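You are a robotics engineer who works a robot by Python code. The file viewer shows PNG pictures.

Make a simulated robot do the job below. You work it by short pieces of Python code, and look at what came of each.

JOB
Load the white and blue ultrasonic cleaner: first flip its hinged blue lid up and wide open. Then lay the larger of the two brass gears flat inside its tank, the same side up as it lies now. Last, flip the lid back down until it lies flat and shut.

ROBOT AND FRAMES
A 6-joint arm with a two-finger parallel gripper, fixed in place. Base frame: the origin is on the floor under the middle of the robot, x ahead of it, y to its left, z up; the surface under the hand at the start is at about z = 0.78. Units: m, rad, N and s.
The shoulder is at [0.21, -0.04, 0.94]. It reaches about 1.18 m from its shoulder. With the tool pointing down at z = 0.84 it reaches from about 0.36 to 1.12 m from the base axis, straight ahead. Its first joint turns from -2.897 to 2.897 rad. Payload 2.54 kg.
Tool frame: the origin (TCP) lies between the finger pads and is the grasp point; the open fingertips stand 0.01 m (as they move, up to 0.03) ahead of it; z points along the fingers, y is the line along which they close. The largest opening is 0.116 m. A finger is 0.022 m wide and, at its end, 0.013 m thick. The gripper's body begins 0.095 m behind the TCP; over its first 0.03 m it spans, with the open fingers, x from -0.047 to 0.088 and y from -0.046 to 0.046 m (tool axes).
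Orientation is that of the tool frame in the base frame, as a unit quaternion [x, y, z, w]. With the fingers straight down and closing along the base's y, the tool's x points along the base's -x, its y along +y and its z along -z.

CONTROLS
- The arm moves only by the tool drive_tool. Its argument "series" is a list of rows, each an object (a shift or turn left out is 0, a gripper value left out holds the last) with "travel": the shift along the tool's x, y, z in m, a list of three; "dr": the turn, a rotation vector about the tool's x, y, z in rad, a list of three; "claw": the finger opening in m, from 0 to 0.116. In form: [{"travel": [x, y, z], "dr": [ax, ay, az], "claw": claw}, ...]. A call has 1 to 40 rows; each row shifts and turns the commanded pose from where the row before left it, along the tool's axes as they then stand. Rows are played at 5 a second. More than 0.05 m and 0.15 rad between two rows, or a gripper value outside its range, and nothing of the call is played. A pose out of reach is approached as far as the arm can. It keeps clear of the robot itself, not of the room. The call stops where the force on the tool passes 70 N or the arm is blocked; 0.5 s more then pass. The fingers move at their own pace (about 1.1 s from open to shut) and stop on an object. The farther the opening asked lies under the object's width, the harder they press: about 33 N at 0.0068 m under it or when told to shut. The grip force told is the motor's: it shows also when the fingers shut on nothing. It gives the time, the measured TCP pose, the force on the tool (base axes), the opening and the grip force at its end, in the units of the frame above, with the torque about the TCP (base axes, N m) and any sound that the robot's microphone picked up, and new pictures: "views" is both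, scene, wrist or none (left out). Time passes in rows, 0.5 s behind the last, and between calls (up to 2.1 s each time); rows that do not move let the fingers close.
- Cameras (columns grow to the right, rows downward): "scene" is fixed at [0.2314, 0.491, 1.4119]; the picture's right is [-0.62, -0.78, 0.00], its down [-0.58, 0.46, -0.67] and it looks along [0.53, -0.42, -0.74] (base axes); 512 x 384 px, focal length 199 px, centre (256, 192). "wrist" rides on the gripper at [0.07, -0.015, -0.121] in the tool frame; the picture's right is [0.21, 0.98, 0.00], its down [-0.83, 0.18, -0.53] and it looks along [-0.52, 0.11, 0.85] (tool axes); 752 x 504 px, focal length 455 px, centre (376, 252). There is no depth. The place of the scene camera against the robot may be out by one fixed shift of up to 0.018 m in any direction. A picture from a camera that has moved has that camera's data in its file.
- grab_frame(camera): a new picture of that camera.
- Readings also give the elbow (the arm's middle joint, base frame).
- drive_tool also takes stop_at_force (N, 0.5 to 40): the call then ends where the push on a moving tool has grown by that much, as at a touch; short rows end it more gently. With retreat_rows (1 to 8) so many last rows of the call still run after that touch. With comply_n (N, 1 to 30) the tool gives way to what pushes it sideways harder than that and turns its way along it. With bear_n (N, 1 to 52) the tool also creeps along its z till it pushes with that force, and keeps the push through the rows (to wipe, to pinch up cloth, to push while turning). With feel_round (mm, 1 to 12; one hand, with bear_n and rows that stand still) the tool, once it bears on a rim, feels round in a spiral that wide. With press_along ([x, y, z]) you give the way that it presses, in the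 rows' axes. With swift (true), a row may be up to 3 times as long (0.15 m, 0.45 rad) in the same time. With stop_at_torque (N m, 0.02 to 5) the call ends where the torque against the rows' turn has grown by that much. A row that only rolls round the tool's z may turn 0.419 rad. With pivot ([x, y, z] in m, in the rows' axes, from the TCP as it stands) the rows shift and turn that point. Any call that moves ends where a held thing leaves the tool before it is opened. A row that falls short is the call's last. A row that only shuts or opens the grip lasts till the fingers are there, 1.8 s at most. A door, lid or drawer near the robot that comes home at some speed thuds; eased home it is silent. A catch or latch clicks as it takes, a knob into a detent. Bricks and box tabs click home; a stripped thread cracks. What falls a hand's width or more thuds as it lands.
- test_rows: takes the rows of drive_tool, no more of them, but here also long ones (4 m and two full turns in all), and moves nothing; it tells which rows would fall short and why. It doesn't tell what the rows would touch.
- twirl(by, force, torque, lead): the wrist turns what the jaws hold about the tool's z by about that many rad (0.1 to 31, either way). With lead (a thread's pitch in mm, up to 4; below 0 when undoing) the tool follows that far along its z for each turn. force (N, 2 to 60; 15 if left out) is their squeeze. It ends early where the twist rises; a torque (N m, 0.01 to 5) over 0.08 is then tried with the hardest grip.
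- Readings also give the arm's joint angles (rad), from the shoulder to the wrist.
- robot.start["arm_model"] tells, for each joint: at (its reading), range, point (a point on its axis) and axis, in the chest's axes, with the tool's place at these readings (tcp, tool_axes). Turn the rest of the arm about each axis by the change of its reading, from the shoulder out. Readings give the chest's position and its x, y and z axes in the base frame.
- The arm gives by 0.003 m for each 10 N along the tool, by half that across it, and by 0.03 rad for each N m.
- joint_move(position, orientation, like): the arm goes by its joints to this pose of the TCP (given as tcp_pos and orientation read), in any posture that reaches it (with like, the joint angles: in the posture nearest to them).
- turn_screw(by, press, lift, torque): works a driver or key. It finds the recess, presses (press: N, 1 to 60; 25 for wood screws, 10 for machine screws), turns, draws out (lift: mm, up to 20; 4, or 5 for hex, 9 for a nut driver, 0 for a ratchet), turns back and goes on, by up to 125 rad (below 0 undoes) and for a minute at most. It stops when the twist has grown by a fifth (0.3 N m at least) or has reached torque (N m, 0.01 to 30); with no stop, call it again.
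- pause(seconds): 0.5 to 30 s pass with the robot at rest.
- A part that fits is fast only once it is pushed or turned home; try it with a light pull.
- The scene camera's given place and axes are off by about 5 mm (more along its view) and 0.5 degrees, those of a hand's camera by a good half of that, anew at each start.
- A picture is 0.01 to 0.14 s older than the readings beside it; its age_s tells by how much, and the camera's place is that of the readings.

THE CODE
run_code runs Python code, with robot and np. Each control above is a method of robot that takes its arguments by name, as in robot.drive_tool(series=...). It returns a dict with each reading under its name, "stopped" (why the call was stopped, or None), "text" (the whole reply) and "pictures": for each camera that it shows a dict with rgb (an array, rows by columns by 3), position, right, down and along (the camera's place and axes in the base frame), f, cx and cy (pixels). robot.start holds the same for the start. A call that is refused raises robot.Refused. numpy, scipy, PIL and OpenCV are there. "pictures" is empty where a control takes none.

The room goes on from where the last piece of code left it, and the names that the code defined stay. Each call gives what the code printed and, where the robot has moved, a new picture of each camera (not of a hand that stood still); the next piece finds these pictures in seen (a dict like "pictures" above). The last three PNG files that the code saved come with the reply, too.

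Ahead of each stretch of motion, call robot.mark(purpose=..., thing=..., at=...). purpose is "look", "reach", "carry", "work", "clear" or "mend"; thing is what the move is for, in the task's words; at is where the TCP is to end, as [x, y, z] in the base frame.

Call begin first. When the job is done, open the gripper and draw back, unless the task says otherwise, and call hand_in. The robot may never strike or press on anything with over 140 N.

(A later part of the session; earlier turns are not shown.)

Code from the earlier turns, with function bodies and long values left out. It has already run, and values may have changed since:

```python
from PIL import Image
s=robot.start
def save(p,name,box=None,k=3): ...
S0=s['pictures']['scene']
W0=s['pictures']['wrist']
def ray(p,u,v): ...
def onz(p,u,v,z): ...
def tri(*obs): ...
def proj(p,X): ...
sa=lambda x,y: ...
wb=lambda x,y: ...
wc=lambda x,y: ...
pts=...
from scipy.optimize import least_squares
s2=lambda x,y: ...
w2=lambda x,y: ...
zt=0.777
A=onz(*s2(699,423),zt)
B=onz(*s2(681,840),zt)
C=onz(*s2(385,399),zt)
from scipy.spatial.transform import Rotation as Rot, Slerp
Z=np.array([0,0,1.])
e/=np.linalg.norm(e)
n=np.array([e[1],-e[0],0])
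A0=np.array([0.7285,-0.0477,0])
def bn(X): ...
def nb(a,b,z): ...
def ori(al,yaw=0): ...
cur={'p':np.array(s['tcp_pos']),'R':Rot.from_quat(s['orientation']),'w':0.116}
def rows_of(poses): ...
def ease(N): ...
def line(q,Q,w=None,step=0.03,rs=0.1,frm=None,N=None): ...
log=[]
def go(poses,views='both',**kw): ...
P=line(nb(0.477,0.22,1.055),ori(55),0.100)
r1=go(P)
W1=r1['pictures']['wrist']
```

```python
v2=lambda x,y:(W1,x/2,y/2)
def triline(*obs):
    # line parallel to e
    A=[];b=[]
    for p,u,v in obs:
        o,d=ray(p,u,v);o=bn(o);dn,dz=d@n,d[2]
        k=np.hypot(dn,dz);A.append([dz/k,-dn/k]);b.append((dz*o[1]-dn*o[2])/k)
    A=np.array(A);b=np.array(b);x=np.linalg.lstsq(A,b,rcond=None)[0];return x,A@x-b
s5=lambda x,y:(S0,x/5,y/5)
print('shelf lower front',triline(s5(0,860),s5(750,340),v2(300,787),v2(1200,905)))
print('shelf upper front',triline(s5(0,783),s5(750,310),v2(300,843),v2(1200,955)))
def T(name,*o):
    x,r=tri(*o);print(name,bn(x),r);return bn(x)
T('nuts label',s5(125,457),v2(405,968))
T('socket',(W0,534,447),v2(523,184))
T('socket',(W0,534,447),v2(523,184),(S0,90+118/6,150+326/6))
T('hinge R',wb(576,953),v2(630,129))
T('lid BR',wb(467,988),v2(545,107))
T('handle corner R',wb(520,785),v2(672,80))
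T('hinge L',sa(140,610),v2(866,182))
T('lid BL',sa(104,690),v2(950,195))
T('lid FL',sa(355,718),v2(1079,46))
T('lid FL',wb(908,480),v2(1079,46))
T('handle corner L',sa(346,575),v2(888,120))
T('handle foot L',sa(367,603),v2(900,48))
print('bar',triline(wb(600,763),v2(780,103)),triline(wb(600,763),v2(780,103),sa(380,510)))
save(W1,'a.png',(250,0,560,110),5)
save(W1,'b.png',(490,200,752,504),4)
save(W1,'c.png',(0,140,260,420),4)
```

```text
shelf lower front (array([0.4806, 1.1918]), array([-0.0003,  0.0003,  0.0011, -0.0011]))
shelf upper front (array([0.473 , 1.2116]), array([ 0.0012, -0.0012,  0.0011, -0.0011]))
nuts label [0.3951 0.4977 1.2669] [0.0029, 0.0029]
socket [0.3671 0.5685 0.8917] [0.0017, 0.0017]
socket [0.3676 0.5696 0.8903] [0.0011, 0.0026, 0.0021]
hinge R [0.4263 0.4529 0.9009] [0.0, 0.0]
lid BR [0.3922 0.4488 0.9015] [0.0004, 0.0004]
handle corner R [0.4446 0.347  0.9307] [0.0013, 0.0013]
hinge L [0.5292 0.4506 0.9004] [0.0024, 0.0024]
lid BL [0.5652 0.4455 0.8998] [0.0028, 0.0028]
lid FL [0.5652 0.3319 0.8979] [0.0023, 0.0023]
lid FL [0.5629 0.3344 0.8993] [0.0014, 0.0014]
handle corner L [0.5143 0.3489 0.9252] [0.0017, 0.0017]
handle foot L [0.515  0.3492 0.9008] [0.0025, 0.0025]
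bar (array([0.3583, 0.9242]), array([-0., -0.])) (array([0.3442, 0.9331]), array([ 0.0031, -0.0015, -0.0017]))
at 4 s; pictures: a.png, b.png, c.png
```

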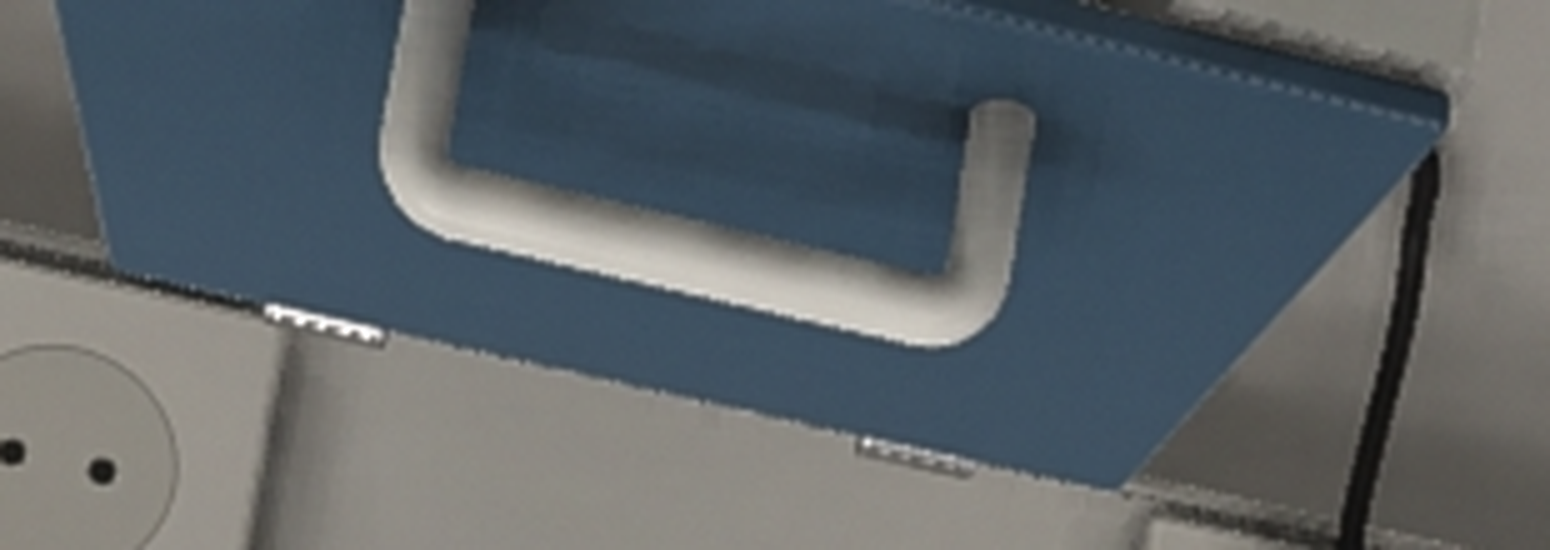

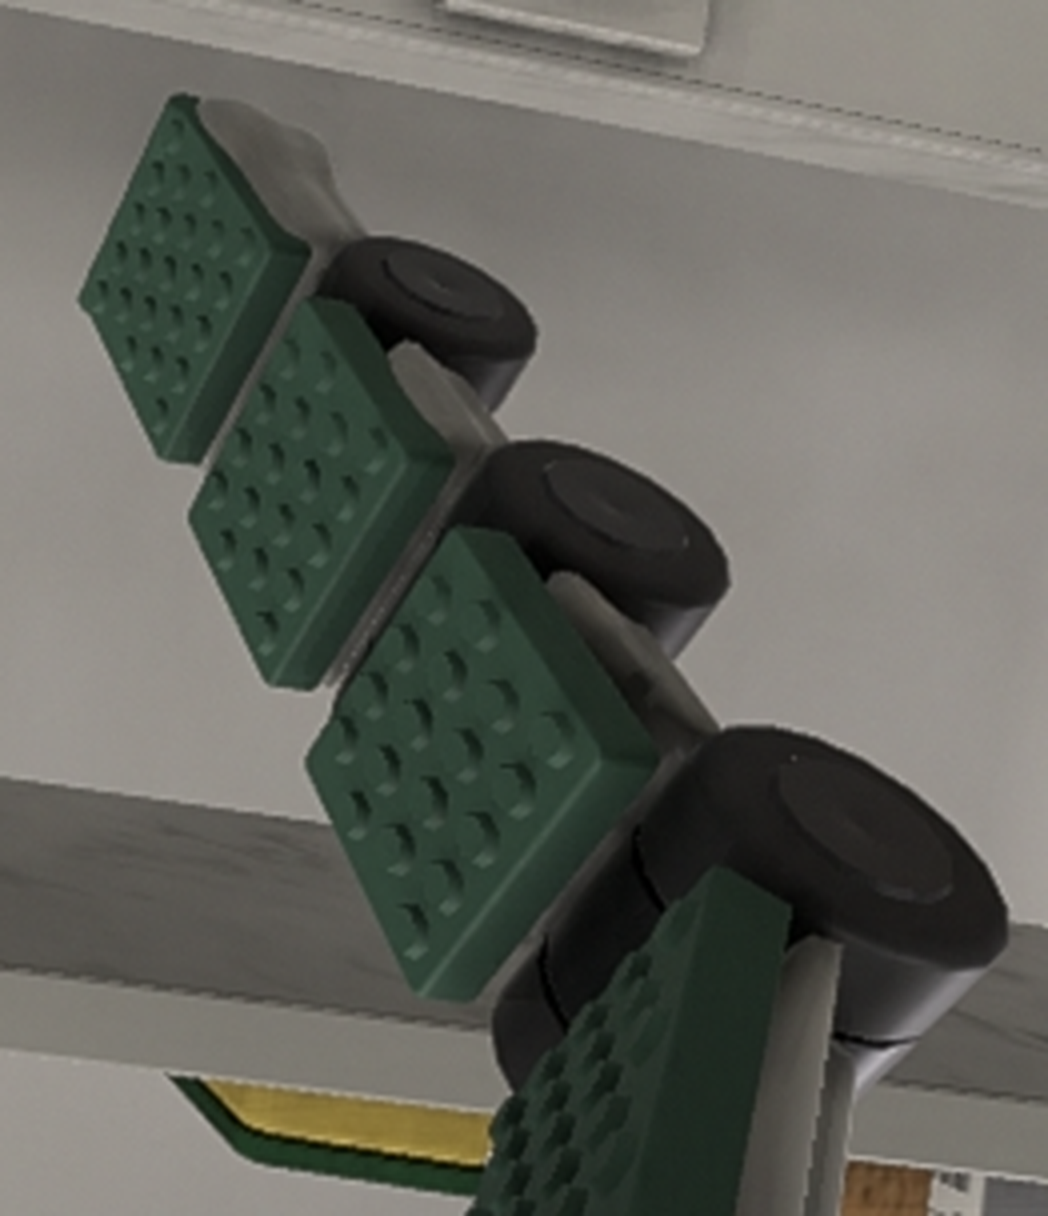

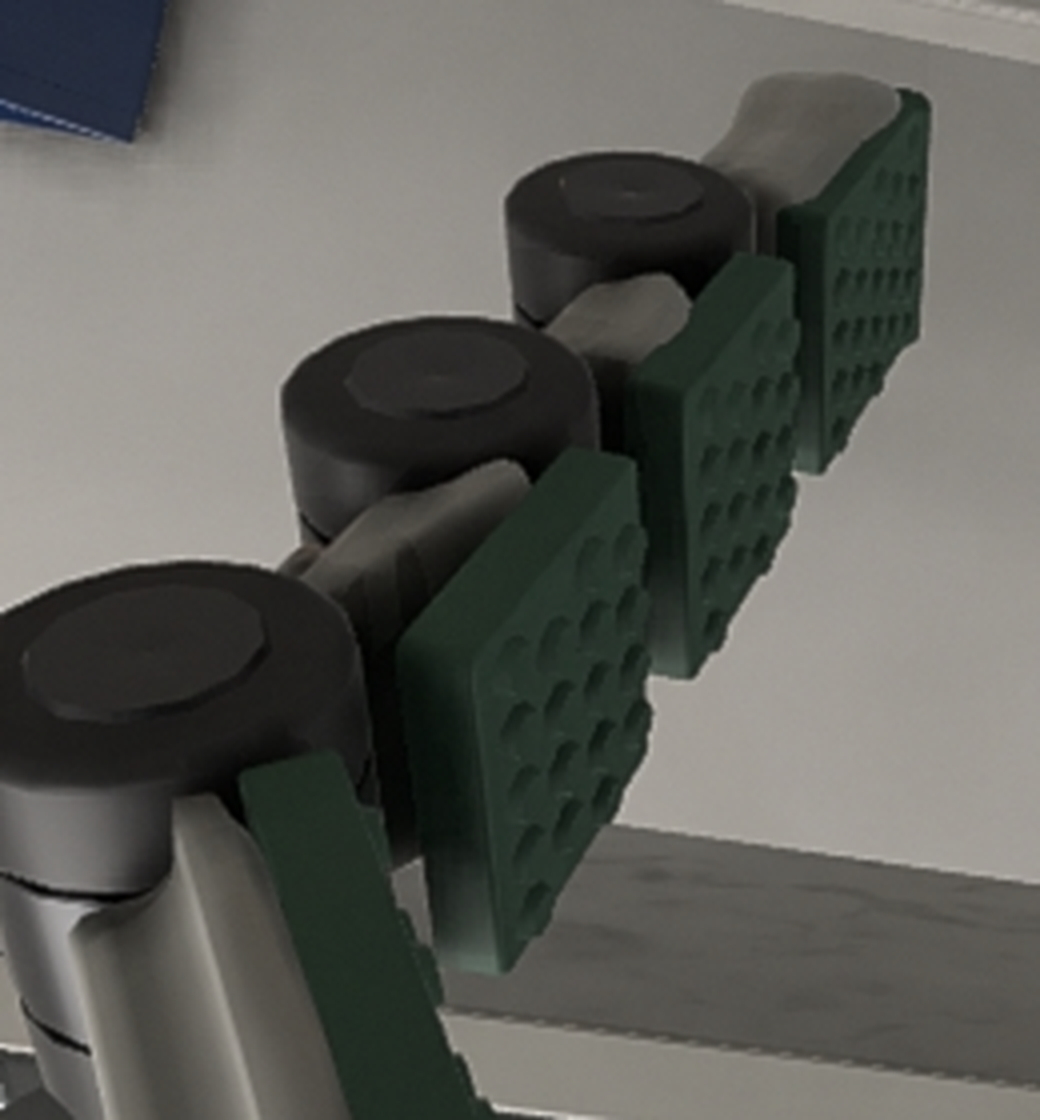

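```python
def toolray(r,u,v):
    p=r['pictures']['wrist'];o,d=ray(p,u,v);R=Rot.from_quat(r['orientation'])
    return R.inv().apply(o-np.array(r['tcp_pos'])),R.inv().apply(d)
def ony(r,u,v,y):
    o,d=toolray(r,u,v);return o+d*(y-o[1])/d[1]
def onx(r,u,v,x):
    o,d=toolray(r,u,v);return o+d*(x-o[0])/d[0]
print('cam',toolray(r1,376,252))
for nm,(x,y) in {'tip+x':(170,100),'tip-x':(80,300),'base+x':(275,255),'base-x':(160,458),'2a':(305,303),'2b':(405,460),'3a':(455,530),'3b':(600,760),'3c':(420,995)}.items():
    print('R',nm,ony(r1,490+x/4,200+y/4,0.051),onx(r1,490+x/4,200+y/4,0.011))
for nm,(x,y) in {'tip+x':(928,100),'tip-x':(920,340),'base+x':(828,210),'base-x':(822,470)}.items():
    print('L',nm,ony(r1,x/4,140+y/4,-0.051),onx(r1,x/4,140+y/4,0.011))
for nm,(x,y) in {'k1':(440,285),'k2':(615,505),'k3':(860,825),'k1o':(537,340),'k2o':(729,580),'k3o':(1008,935)}.items(): print(nm,onx(r1,490+x/4,200+y/4,0.012))
for nm,(x,y) in {'k1':(630,192),'k2':(437,375),'k3':(145,650),'k1o':(505,210),'k2o':(282,400)}.items(): print(nm,onx(r1,x/4,140+y/4,0.012))
print('open',onx(s,1130/2,482/2,0.011),onx(s,397/2,338/2,0.011),onx(s,1074/2,580/2,-0.011))
# small bundle adjustment
va=lambda x,y:(W1,250+x/5,y/5)
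obs={k:list(v) for k,v in pts.items() if k not in('handle R corner','handle R foot','lid FL')}
obs['socket'].append(v2(523,184));obs['hinge R'].append(va(325,324));obs['lid BR'].append(va(114,266))
obs['hinge L']=[sa(140,610),va(915,456)];obs['lid BL']=[sa(104,690),va(1118,489)]
obs['lid FL']=[sa(355,716),wb(908,482),va(1446,130)]
obs['nuts']=[s5(125,457),v2(405,968)]
obs['hc R']=[sa(415,446),wb(522,783),va(428,190)]
obs['hc L']=[sa(347,574),va(966,297)]
obs['hf L']=[sa(367,603),va(1002,118)]
obs['hf R']=[sa(436,468),wb(491,724)]
RW={id(W0):Rot.from_quat(s['orientation']),id(W1):Rot.from_quat(r1['orientation'])}
def adj(p,c):
    q=dict(p)
    if id(p) in RW:
        R=RW[id(p)];dp=R.apply(c[6:9]);dR=Rot.from_rotvec(R.apply(c[9:12]))
    else: dp=c[:3];dR=Rot.from_rotvec(c[3:6])
    q['position']=np.array(p['position'])+dp
    for k in('right','down','along'):q[k]=dR.apply(p[k])
    return q
def BA(obs):
    keys=list(obs)
    def f(x):
        c=x[:12];res=list(c/np.array([.008]*3+[.006]*3+[.002]*3+[.004]*3));cache={}
        for i,k in enumerate(keys):
            for p,u,v in obs[k]:
                if id(p) not in cache:cache[id(p)]=adj(p,c)
                res+=list((proj(cache[id(p)],x[12+3*i:15+3*i])-[u,v])/(0.7 if id(p) in RW else 0.4))
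        return res
    x0=np.concatenate([np.zeros(12)]+[tri(*obs[k])[0] for k in keys])
    o=least_squares(f,x0,loss='soft_l1',x_scale=0.01);print('cal',o.x[:12],'cost',o.cost)
    X={k:o.x[12+3*i:15+3*i] for i,k in enumerate(keys)}
    for k in keys:print(k,bn(X[k]),[np.round(proj(adj(p,o.x[:12]),X[k])-[u,v],1).tolist() for p,u,v in obs[k]])
    return o.x[:12],X
cal,X=BA(obs)
```

```text
cam (array([ 0.0696, -0.0166, -0.122 ]), array([-0.521 ,  0.1122,  0.8462]))
R tip+x [0.0081 0.051  0.0136] [0.011  0.0478 0.0072]
R tip-x [-0.0129  0.051   0.0133] [ 0.011   0.0314 -0.0259]
R base+x [ 0.009   0.051  -0.0115] [ 0.011   0.0488 -0.0151]
R base-x [-0.0116  0.051  -0.0103] [ 0.011   0.0322 -0.0414]
R 2a [ 0.0091  0.051  -0.0177] [ 0.011   0.0489 -0.021 ]
R 2b [ 0.0094  0.051  -0.0349] [ 0.011   0.0492 -0.0373]
R 3a [ 0.0098  0.051  -0.0417] [ 0.011   0.0497 -0.0433]
R 3b [ 0.01   0.051 -0.059] [ 0.011   0.0498 -0.06  ]
R 3c [-0.0097  0.051  -0.059 ] [ 0.011   0.0333 -0.0755]
L tip+x [ 0.0058 -0.051   0.0185] [ 0.011  -0.0482  0.007 ]
L tip-x [-0.018  -0.051   0.0201] [ 0.011  -0.0396 -0.0269]
L base+x [ 0.008  -0.051  -0.0074] [ 0.011  -0.0493 -0.013 ]
L base-x [-0.0138 -0.051  -0.0075] [ 0.011  -0.0408 -0.0415]
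k1 [ 0.012   0.0602 -0.0167]
k2 [ 0.012   0.0613 -0.0395]
k3 [ 0.012   0.0618 -0.0627]
k1o [ 0.012   0.0651 -0.0218]
k2o [ 0.012   0.0656 -0.0449]
k3o [ 0.012   0.0657 -0.0683]
k1 [ 0.012  -0.0601 -0.0175]
k2 [ 0.012  -0.0606 -0.0406]
k3 [ 0.012  -0.0612 -0.0634]
k1o [ 0.012  -0.0653 -0.0226]
k2o [ 0.012  -0.0658 -0.045 ]
open [0.011  0.0577 0.0033] [ 0.011  -0.0563  0.003 ] [-0.011   0.0585  0.0063]
cal [ 0.0096 -0.0053 -0.0045  0.0033  0.0014 -0.0003  0.0003 -0.0016  0.0033
 -0.0022  0.0016  0.0015] cost 8.857502166081463
gearA top [0.2599 0.2164 0.7913] [[-0.1, -0.1], [0.0, -0.2]]
gearB top [0.4778 0.1621 0.797 ] [[0.0, 0.0], [0.0, 0.0]]
bush1 [0.2853 0.0733 0.8119] [[-0.1, -0.1], [-0.0, -0.1]]
bush2 [0.3471 0.1428 0.8167] [[-0.0, -0.0], [-0.0, -0.0]]
button [0.4389 0.3007 0.8298] [[-0.0, -0.0], [0.0, -0.0]]
lid FR [0.3944 0.3255 0.9042] [[0.2, 0.4], [-0.0, 0.4]]
lid BR [0.3929 0.4417 0.9026] [[-0.0, 0.1], [-0.2, -0.1], [0.0, 0.1]]
hinge R [0.4266 0.4451 0.9028] [[-0.0, -0.1], [-0.0, -0.0], [0.1, -0.0]]
panel scr R [0.3994 0.2808 0.8275] [[-0.1, -0.1], [0.0, -0.2]]
panel scr L [0.5547 0.2814 0.8283] [[-0.1, -0.1], [-0.0, -0.1]]
panel bot L [0.5614 0.2768 0.7856] [[0.1, 0.1], [0.0, 0.2]]
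socket [0.3665 0.5644 0.8908] [[0.1, 0.4], [-1.3, 0.8], [0.5, 0.1]]
hinge L [0.5254 0.4462 0.9028] [[0.0, 0.1], [-0.1, 0.0]]
lid BL [0.5597 0.4419 0.9025] [[-0.1, -0.5], [0.3, -0.2]]
lid FL [0.5601 0.3283 0.9033] [[-0.1, -0.1], [0.0, -0.3], [-0.1, 0.0]]
nuts [0.3922 0.4943 1.2628] [[0.1, -0.1], [0.2, -0.1]]
hc R [0.4446 0.3435 0.9297] [[0.1, -0.0], [0.9, -0.2], [-0.3, -0.1]]
hc L [0.5104 0.3458 0.9268] [[0.1, 0.5], [-0.2, 0.1]]
hf L [0.5113 0.3461 0.9035] [[-0.0, -0.0], [0.0, -0.0]]
hf R [0.4421 0.343  0.9066] [[-0.0, -0.0], [0.0, -0.1]]
at 4 s; pictures: none, as the robot has not moved
```

```python
bar=nb(0.477,0.3445,0.929)
R0=ori(62);zt=R0.apply([0,0,1])
pre=bar-zt*(0.013+0.025)
def bez(ctrl,Q,w=None,step=0.025,rs=0.1,N=None):
    pts_=[cur['p']]+list(ctrl);R=cur['R'];rv=(R.inv()*Q).as_rotvec()
    def B(t):
        q=list(pts_)
        while len(q)>1:q=[a+(b-a)*t for a,b in zip(q[:-1],q[1:])]
        return q[0]
    ts=np.linspace(0,1,200);C=np.array([B(t) for t in ts]);L=np.r_[0,np.cumsum(np.linalg.norm(np.diff(C,axis=0),axis=1))]
    N=N or max(1,int(np.ceil(max(L[-1]/step,np.linalg.norm(rv)/rs))))
    return [(B(np.interp(u*L[-1],L,ts)),R*Rot.from_rotvec(rv*u),w) for u in ease(N)]
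P=bez([pre-zt*0.04,pre],R0,0.092)
print(len(P),robot.test_rows(series=rows_of(P))['text'])
robot.mark(purpose='reach',thing="the cleaner's blue lid (its handle)",at=[float(x) for x in bar-zt*0.013])
r2=go(P)
W2=r2['pictures']['wrist'];S2=r2['pictures']['scene']
RW[id(W2)]=Rot.from_quat(r2['orientation'])
save(W2,'a.png',None,2)
for k in X:print(k,proj(adj(W2,cal),X[k])*2)
```

```text
6 every row is in reach
time: 5.3
tcp_pos: [0.6051, 0.508, 0.9466]
orientation: [-0.33, 0.791, 0.199, 0.476]
contact_force: [-0.6, -0.1, -0.1]
ft_torque: [0.01, 0.01, 0.02]
gripper_width: 0.0922
gripper_force: 0.0
joint angles: [-1.016, 0.26, 0.0, 2.464, -0.398, 0.532, 0.454]
elbow: [0.2691, 0.0556, 1.3691]
joints allow a turn about the tool's z of: [2.443, -3.491]
chest position: [0.211, -0.0, 0.9396]
chest axes: [[1.0, 0.0, -0.0006], [0.0, 1.0, -0.0008], [0.0006, 0.0008, 1.0]]
bench [0.4779 0.3093 0.9466] err [ 0.0009 -0.0017 -0.0002] rot err [ 0.0015 -0.0016  0.0015]
gearA top [-12109.4142 -13131.3557]
gearB top [-1685.3513  7877.7351]
bush1 [1749.0449 1567.0321]
bush2 [2321.4885 3027.2207]
button [ 647.779  -421.2153]
lid FR [284.6951 136.7862]
lid BR [448.0385 260.0979]
hinge R [567.8431 287.0605]
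panel scr R [ 271.7935 -734.2349]
panel scr L [1575.3661 -303.8488]
panel bot L [1754.5046 -699.6006]
socket [456.5619 272.647 ]
hinge L [892.5587 353.989 ]
lid BL [1004.2382  373.9922]
lid FL [1241.3675  341.9062]
nuts [ 316.8295 1268.4815]
hc R [584.8517 367.6582]
hc L [924.808  419.0035]
hf L [952.8327 301.5398]
hf R [593.129  239.0969]
at 5 s; pictures: scene, wrist, a.png
```

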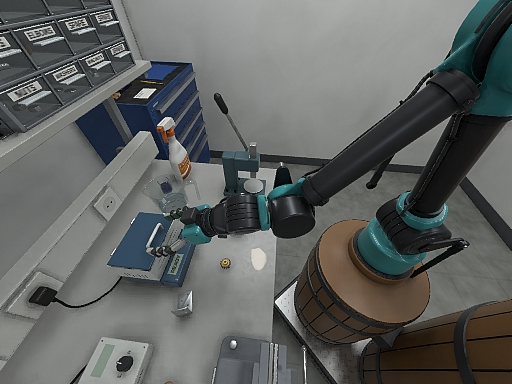

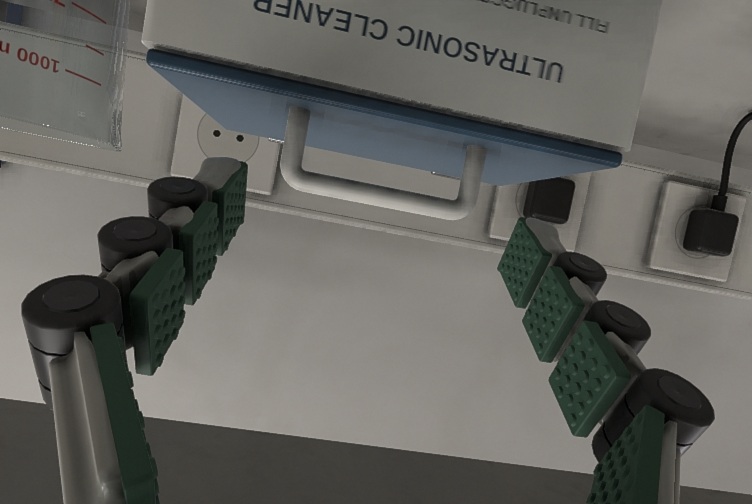

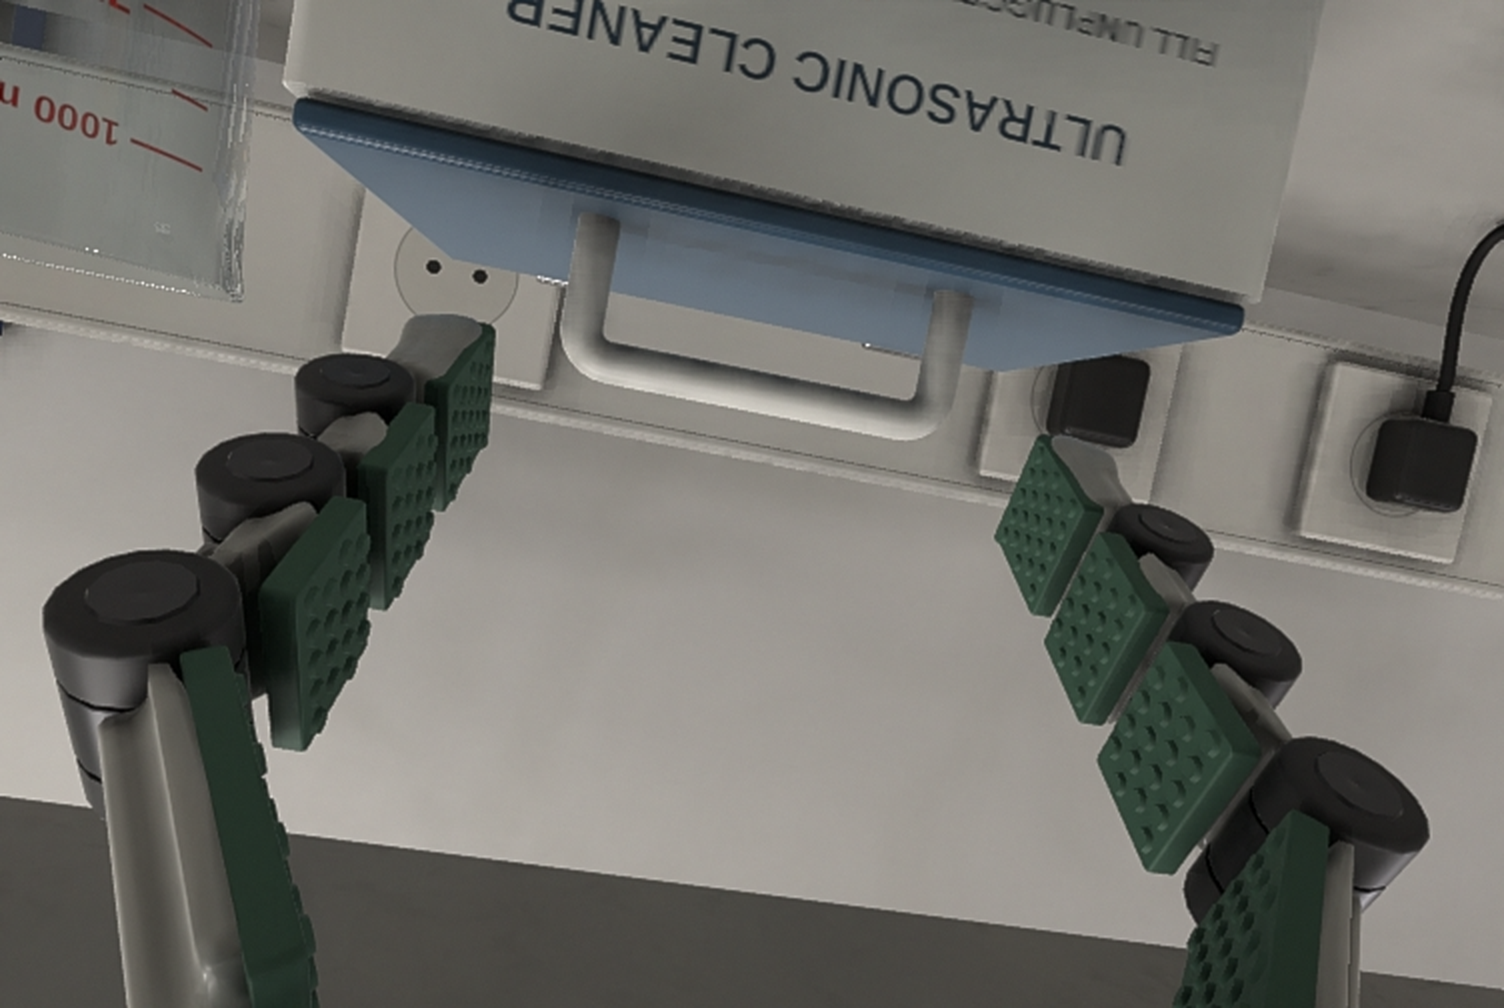

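```python
u2=lambda x,y:(W2,x/2,y/2)
obs['socket'].append(u2(456.5,271.5));obs['lid FR'].append(u2(294,126));obs['lid FL'].append(u2(1243,332));obs['lid BR'].append(u2(451,259));obs['lid BL'].append(u2(1003,370))
obs['hc R'].append(u2(588,354));obs['hc L'].append(u2(926,416));obs['hf R'].append(u2(598,221));obs['hf L'].append(u2(953,297))
cal,X=BA(obs)
def onn(p,u,v,nn):
    o,d=ray(adj(p,cal),u,v);return bn(o+d*(nn-bn(o)[1])/(d@n))
nn=(bn(X['hc R'])[1]+bn(X['hc L'])[1])/2
for k,(x,y) in {'R outer':(567,280),'R inner':(610,288),'L outer':(965,350),'L inner':(925,345),'bar top':(760,415),'bar bot':(765,373)}.items(): print(k,onn(*u2(x,y),nn))
def tr2(r,u,v):
    o,d=ray(adj(r['pictures']['wrist'],cal),u,v);R=Rot.from_quat(r['orientation'])
    return R.inv().apply(o-np.array(r['tcp_pos'])),R.inv().apply(d)
for k,(x,y,yy) in {'R tip+x':(1040,436,1),'R tip-x':(995,537,1),'R b+x':(1092,512,1),'R b-x':(1036,613,1),'L tip+x':(495,328,-1),'L tip-x':(489,445,-1),'L b+x':(452,381,-1),'L b-x':(445,508,-1)}.items():
    o,d=tr2(r2,x/2,y/2);print(k,o+d*(yy*0.0461-o[1])/d[1])
```

```text
cal [ 0.0084 -0.0037 -0.0039  0.0048  0.0018 -0.0018  0.0005 -0.0016  0.0033
 -0.0037  0.0031  0.0018] cost 12.797123642502754
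gearA top [0.2596 0.2177 0.7876] [[-0.1, -0.1], [0.0, -0.2]]
gearB top [0.4789 0.1633 0.7932] [[0.0, 0.0], [0.0, 0.0]]
bush1 [0.2847 0.0738 0.8074] [[-0.1, -0.1], [-0.0, -0.1]]
bush2 [0.3471 0.1438 0.8128] [[-0.0, -0.0], [-0.0, -0.1]]
button [0.4396 0.3027 0.8267] [[-0.0, -0.0], [0.0, -0.0]]
lid FR [0.3947 0.328  0.9012] [[0.1, 0.5], [0.0, 0.3], [-0.0, 0.0]]
lid BR [0.3935 0.4433 0.9011] [[0.1, 0.0], [-0.1, 0.0], [0.4, 0.4], [-0.2, -0.2]]
hinge R [0.4269 0.4476 0.9007] [[0.0, -0.1], [-0.1, 0.1], [0.2, -0.1]]
panel scr R [0.3999 0.2827 0.8243] [[-0.1, -0.1], [0.0, -0.2]]
panel scr L [0.5562 0.2834 0.8254] [[-0.0, -0.0], [-0.0, -0.1]]
panel bot L [0.563  0.2787 0.7825] [[0.1, 0.1], [0.0, 0.2]]
socket [0.3664 0.5668 0.889 ] [[0.2, 0.3], [-1.5, 1.0], [0.2, 0.2], [0.2, -0.1]]
hinge L [0.5265 0.4488 0.9007] [[0.0, 0.1], [-0.1, 0.1]]
lid BL [0.5608 0.4449 0.9003] [[-0.2, -0.6], [-0.1, -0.2], [0.3, 0.0]]
lid FL [0.5618 0.3306 0.9006] [[-0.1, 0.1], [0.2, -0.6], [0.2, -0.5], [-0.4, 0.2]]
nuts [0.3922 0.4964 1.2628] [[0.1, -0.2], [0.2, -0.1]]
hc R [0.4447 0.3469 0.9265] [[-0.2, -0.0], [0.7, 0.1], [-0.4, -1.2], [0.1, 0.2]]
hc L [0.5112 0.3471 0.9255] [[0.4, 0.3], [-0.2, 0.5], [0.1, -0.2]]
hf L [0.5122 0.348  0.9016] [[0.1, -0.2], [-0.2, 0.2], [0.2, -0.1]]
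hf R [0.4422 0.3469 0.9019] [[-0.3, 0.2], [-0.3, -0.3], [-0.0, 0.1]]
R outer [0.4385 0.347  0.9137]
R inner [0.4466 0.347  0.9136]
L outer [0.5163 0.347  0.9115]
L inner [0.5082 0.347  0.9121]
bar top [0.4788 0.347  0.9316]
bar bot [0.4783 0.347  0.9235]
R tip+x [0.0117 0.0461 0.0198]
R tip-x [-0.0099  0.0461  0.0203]
R b+x [ 0.013   0.0461 -0.0062]
R b-x [-0.0076  0.0461 -0.0045]
L tip+x [ 0.0114 -0.0461  0.0207]
L tip-x [-0.0114 -0.0461  0.0226]
L b+x [ 0.0137 -0.0461 -0.0047]
L b-x [-0.0066 -0.0461 -0.0053]
at 5 s; pictures: none, as the robot has not moved
```

```python
bar=nb(0.4774,0.347,0.927)
comp=-(0.0008*e-0.0015*n)
PADZ=0.012
g=bar-zt*PADZ+comp
P=line(g,R0,0.088,step=0.008)+[(g,R0,0.0745)]
r3=go(P)
W3=r3['pictures']['wrist'];RW[id(W3)]=Rot.from_quat(r3['orientation'])
save(W3,'a.png',None,2)
save(r3['pictures']['scene'],'b.png',(95,180,225,290),8)
```

```text
time: 7.2
tcp_pos: [0.6264, 0.528, 0.9324]
orientation: [-0.331, 0.792, 0.198, 0.474]
contact_force: [1.0, -0.5, 0.8]
ft_torque: [0.05, 0.01, -0.1]
gripper_width: 0.0768
gripper_force: 6.9
joint angles: [-1.002, 0.333, 0.0, 2.477, -0.372, 0.531, 0.426]
elbow: [0.2886, 0.0813, 1.3577]
joints allow a turn about the tool's z of: [2.618, -3.316]
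chest position: [0.211, 0.0001, 0.9396]
chest axes: [[1.0, 0.0, -0.0007], [0.0, 1.0, -0.0009], [0.0007, 0.0009, 1.0]]
bench [0.4768 0.3385 0.9324] err [ 0.0002  0.0006 -0.0002] rot err [0.0012 0.0036 0.0005]
at 7 s; pictures: scene, wrist, a.png, b.png
```

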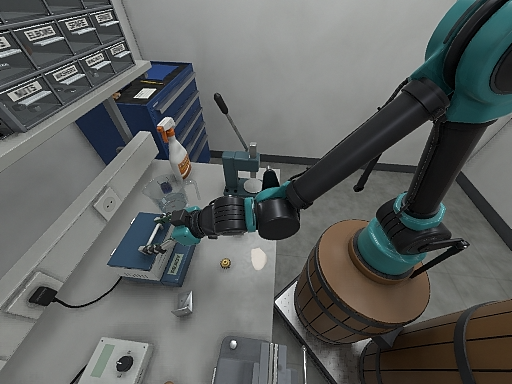

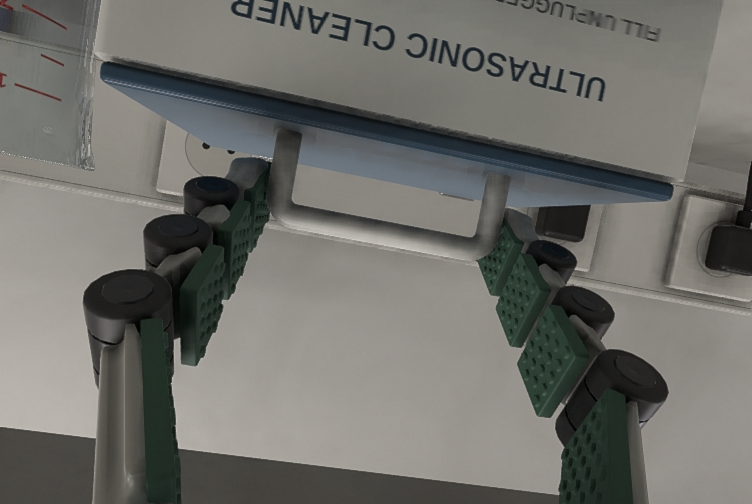

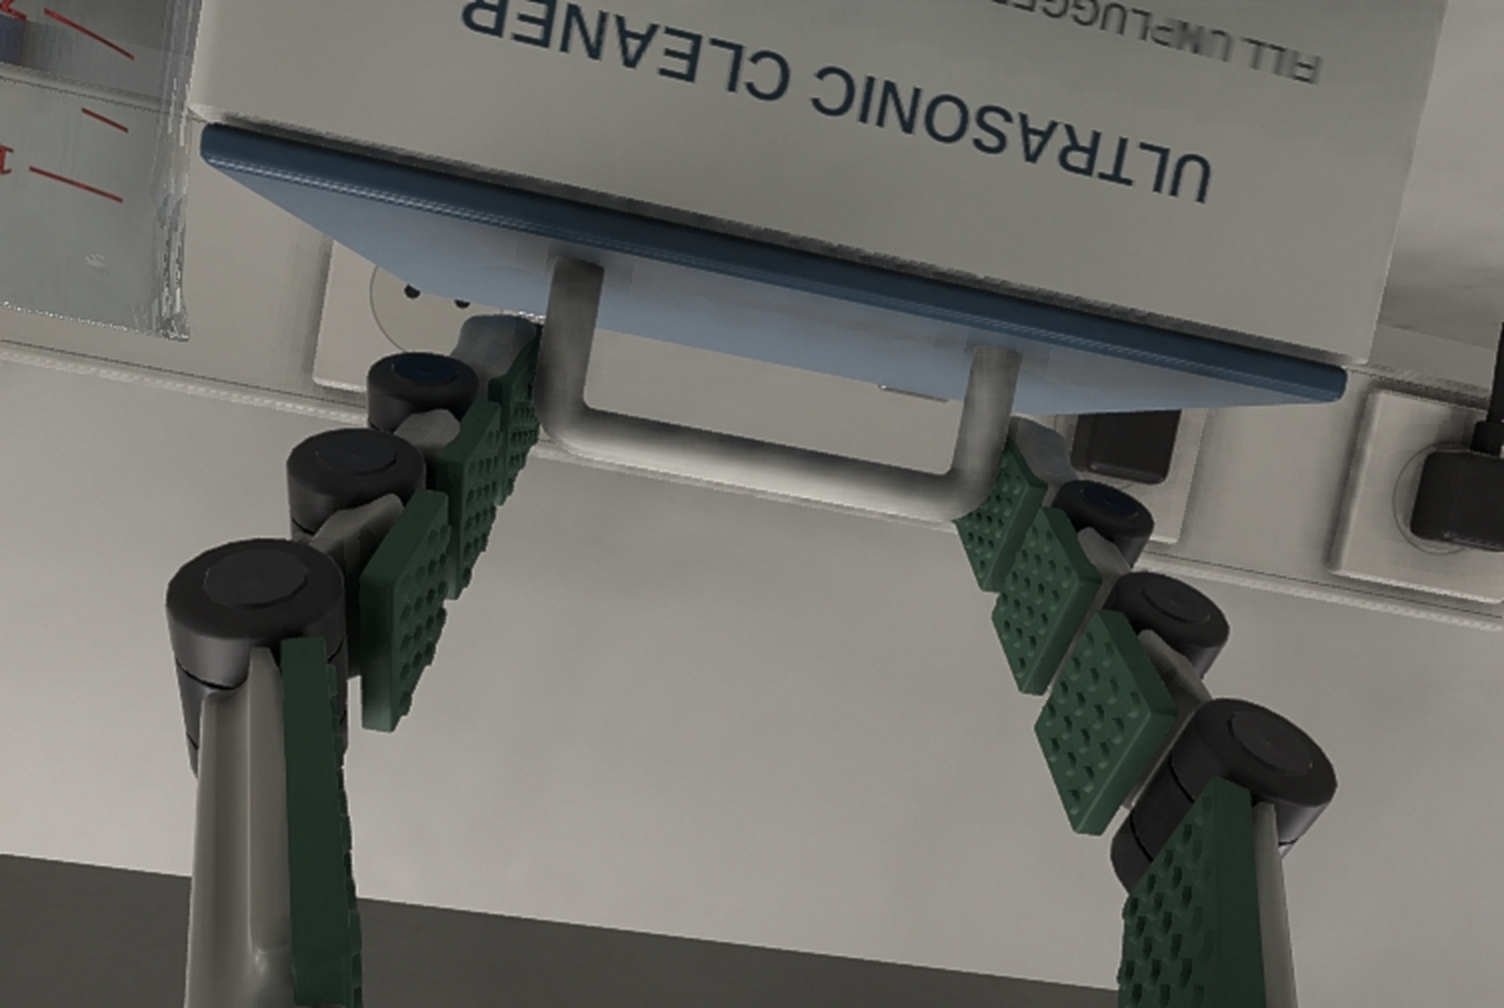

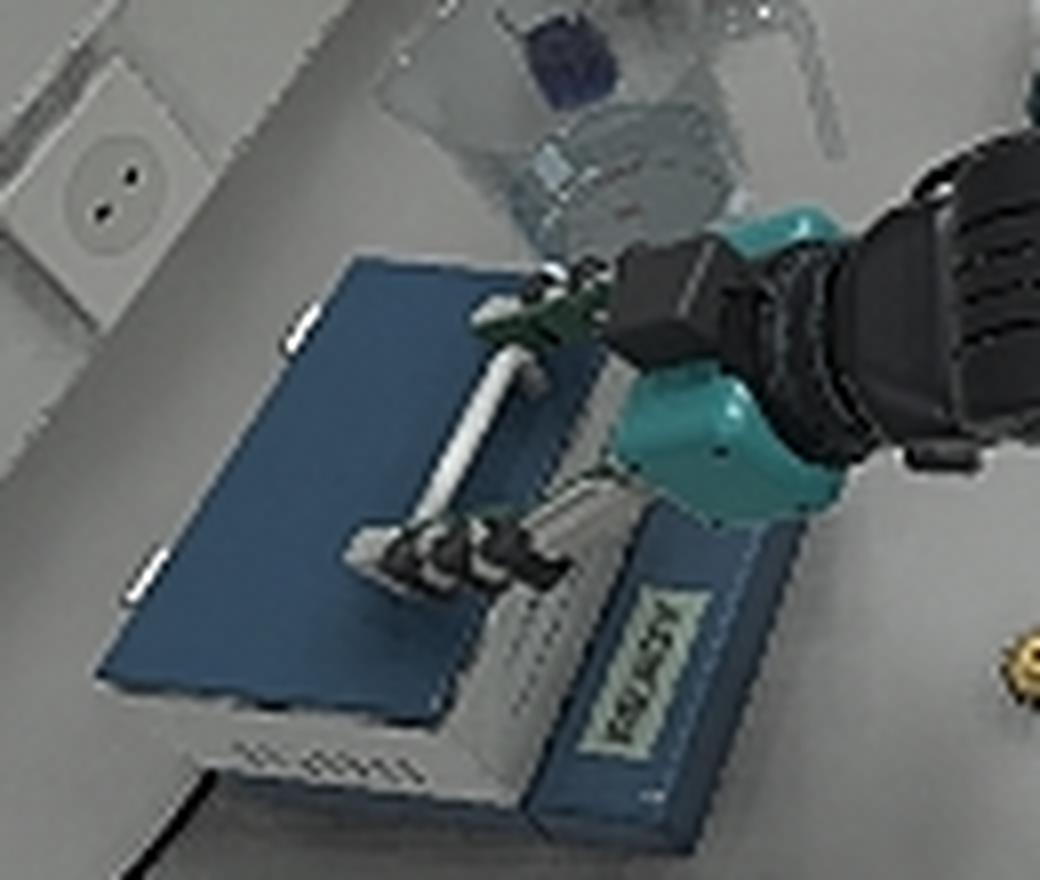

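```python
from PIL import ImageDraw
S3=r3['pictures']['scene']
def overlay(r,box,k,name,tp):
    p=adj(r['pictures']['scene'],cal);R=Rot.from_quat(r['orientation']);t=np.array(r['tcp_pos'])
    im=Image.fromarray(np.asarray(p['rgb']).astype(np.uint8)).crop(box);im=im.resize((im.width*k,im.height*k),Image.LANCZOS);d=ImageDraw.Draw(im)
    for poly,col in tp:
        q=[tuple((proj(p,t+R.apply(x))-box[:2])*k) for x in poly];d.line(q,fill=col,width=1)
    im.save(name)
th=np.linspace(0,2*np.pi,30)
tp=[([[0,0,0.02],[0,0,-0.245]],'red')]
for z in(-0.095,-0.125):tp.append(([[-0.047,-0.046,z],[-0.047,0.046,z],[0.02,0.046,z],[0.02,-0.046,z],[-0.047,-0.046,z]],'yellow'))
tp.append(([[0.031*np.cos(a),0.031*np.sin(a),-0.165] for a in th],'lime'))
tp.append(([[0.045*np.cos(a),0,-0.245+0.045*np.sin(a)] for a in th],'cyan'))
overlay(r1,(165,125,335,255),8,'a.png',tp)
overlay(r3,(130,175,300,275),8,'b.png',tp)
overlay(s,(220,0,360,210),6,'c.png',tp)
```

```text
at 7 s; pictures: a.png, b.png, c.png
```

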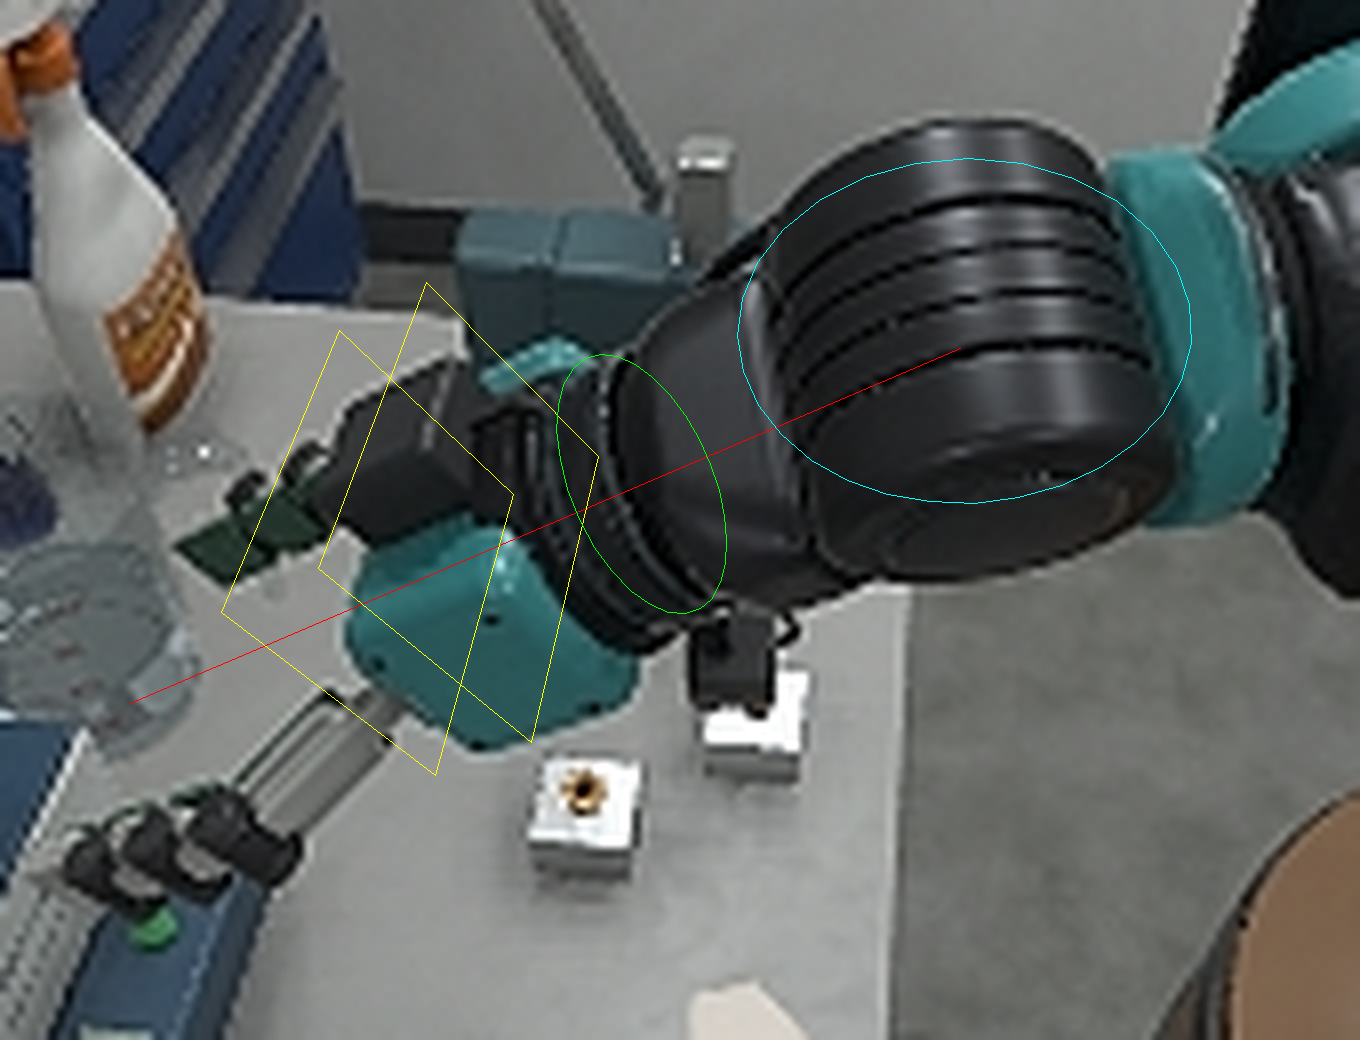

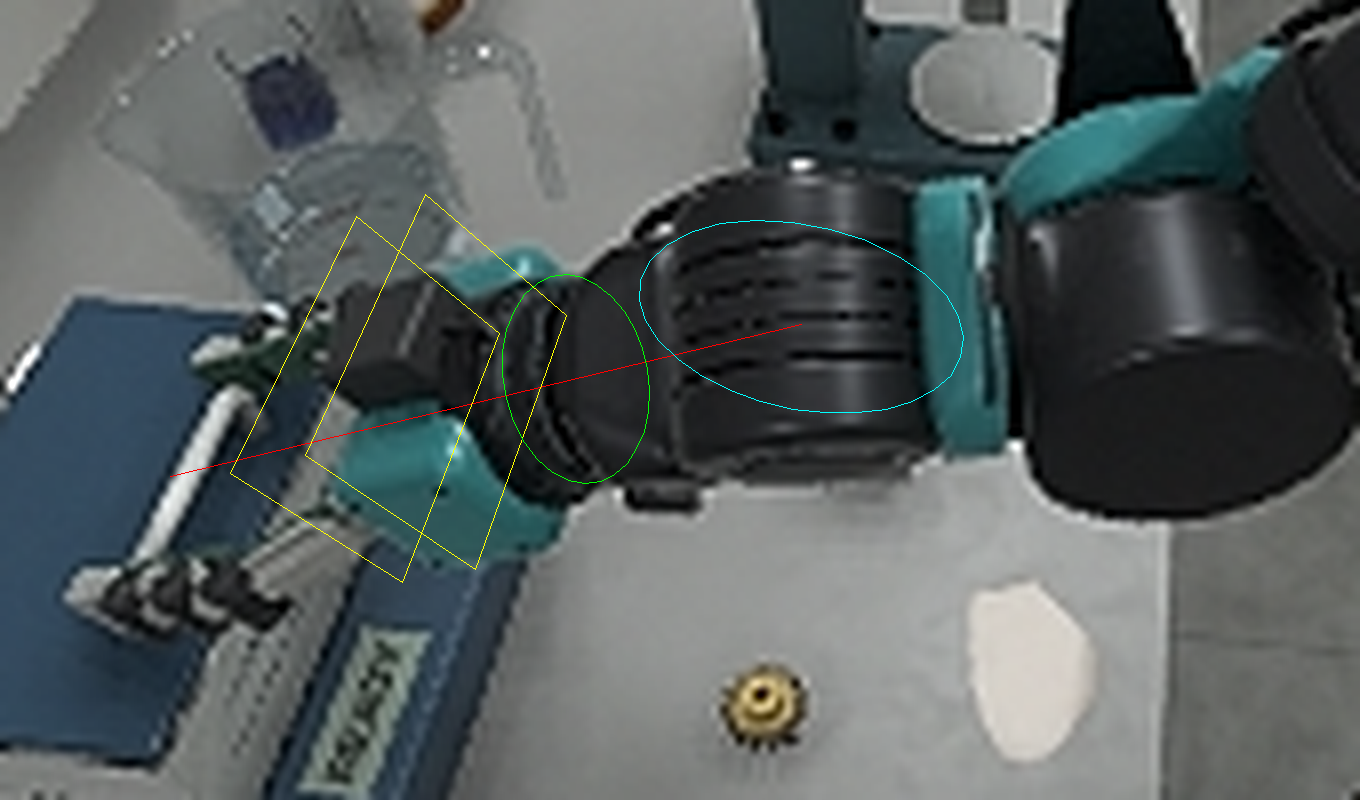

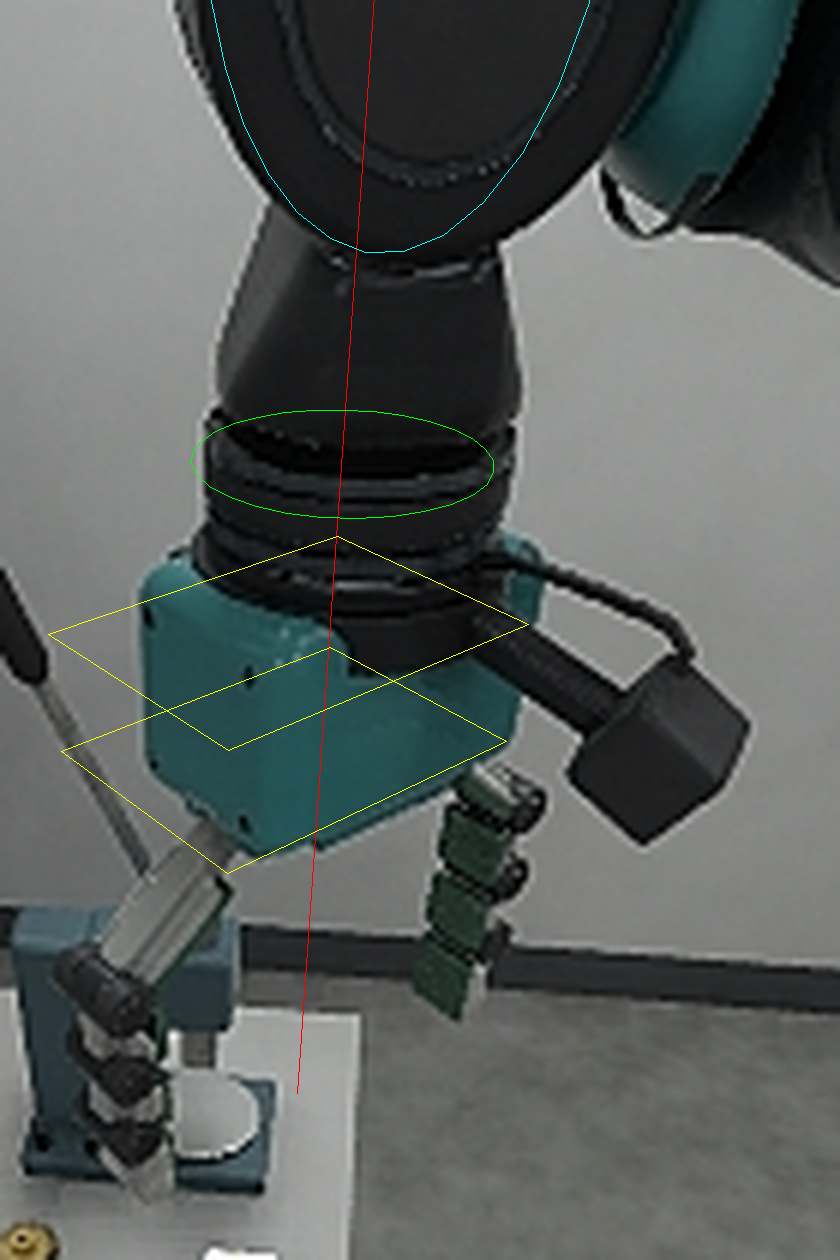

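```python
HN,HZ=0.448,0.899
def lidpt(th,r,m,ee=0.4774):
    t=np.radians(th);dn=-r*np.cos(t)+m*np.sin(t)
    return nb(ee-0.008*(dn+0.101),HN+dn,HZ+r*np.sin(t)+m*np.cos(t))
comp=-(0.0008*e-0.0015*n)
def al_of(th): return 62-(62-24)*th/94
def arcpose(th,al=None,r=0.101,m=0.028,w=None):
    R=ori(al_of(th) if al is None else al)
    return (lidpt(th,r,m)-R.apply([0,0,PADZ])+comp*max(0,1-th/30),R,w)
def shelf_gap(p,R):
    c=np.array([[0.472,1.188],[0.472,1.215],[0.482,1.26]]);g=[]
    for (x,z,rad) in [(0,-0.245,0.042),(0,-0.2,0.035),(0,-0.18,0.035),(0,-0.16,0.035),(-0.047,-0.135,0.003),(-0.047,-0.1,0.003)]:
        q=bn(p+R.apply([x,0,z]))[1:]
        d=np.hypot(max(0.472-q[0],0),max(1.188-q[1],0));g.append(d-rad)
    return np.round(g,3)
for th in(0,30,60,80,94):
    p,R,_=arcpose(th);print(th,bn(p),shelf_gap(p,R))
print(robot.test_rows(series=rows_of([arcpose(t) for t in np.arange(4,95,5)]))['text'])
P=[arcpose(60*u,w=0.0735) for u in ease(13)]
robot.mark(purpose='work',thing="the cleaner's blue lid: flip it up",at=[float(x) for x in arcpose(94)[0]])
r4=go(P)
W4=r4['pictures']['wrist'];RW[id(W4)]=Rot.from_quat(r4['orientation'])
save(W4,'a.png',None,2)
save(r4['pictures']['scene'],'b.png',(75,150,225,290),7)
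```

```text
0 [0.4766 0.3379 0.9326] [0.335 0.315 0.304 0.294 0.273 0.258]
30 [0.4772 0.3654 0.9815] [0.256 0.236 0.226 0.216 0.195 0.183]
60 [0.4768 0.4144 1.01  ] [0.166 0.146 0.137 0.129 0.108 0.105]
80 [0.4765 0.4521 1.0138] [0.099 0.084 0.075 0.07  0.054 0.067]
94 [0.4763 0.4781 1.0088] [0.052 0.04  0.034 0.033 0.034 0.066]
every row is in reach
time: 10.2
tcp_pos: [0.6779, 0.5786, 1.0128]
orientation: [-0.365, 0.874, 0.125, 0.295]
contact_force: [-0.1, -4.2, 6.8]
ft_torque: [-0.07, 0.06, -0.04]
gripper_width: 0.0768
gripper_force: 12.2
joint angles: [-0.953, 0.372, 0.0, 1.951, -0.119, 0.927, 0.202]
elbow: [0.3027, 0.0933, 1.3551]
joints allow a turn about the tool's z of: [2.793, -3.142]
chest position: [0.211, -0.0002, 0.9396]
chest axes: [[1.0, -0.0001, -0.0006], [0.0001, 1.0, -0.0007], [0.0006, 0.0007, 1.0]]
bench [0.4756 0.4107 1.0128] err [-0.0012 -0.0037  0.0028] rot err [-0.0021  0.0064  0.0024]
at 10 s; pictures: scene, wrist, a.png, b.png
```

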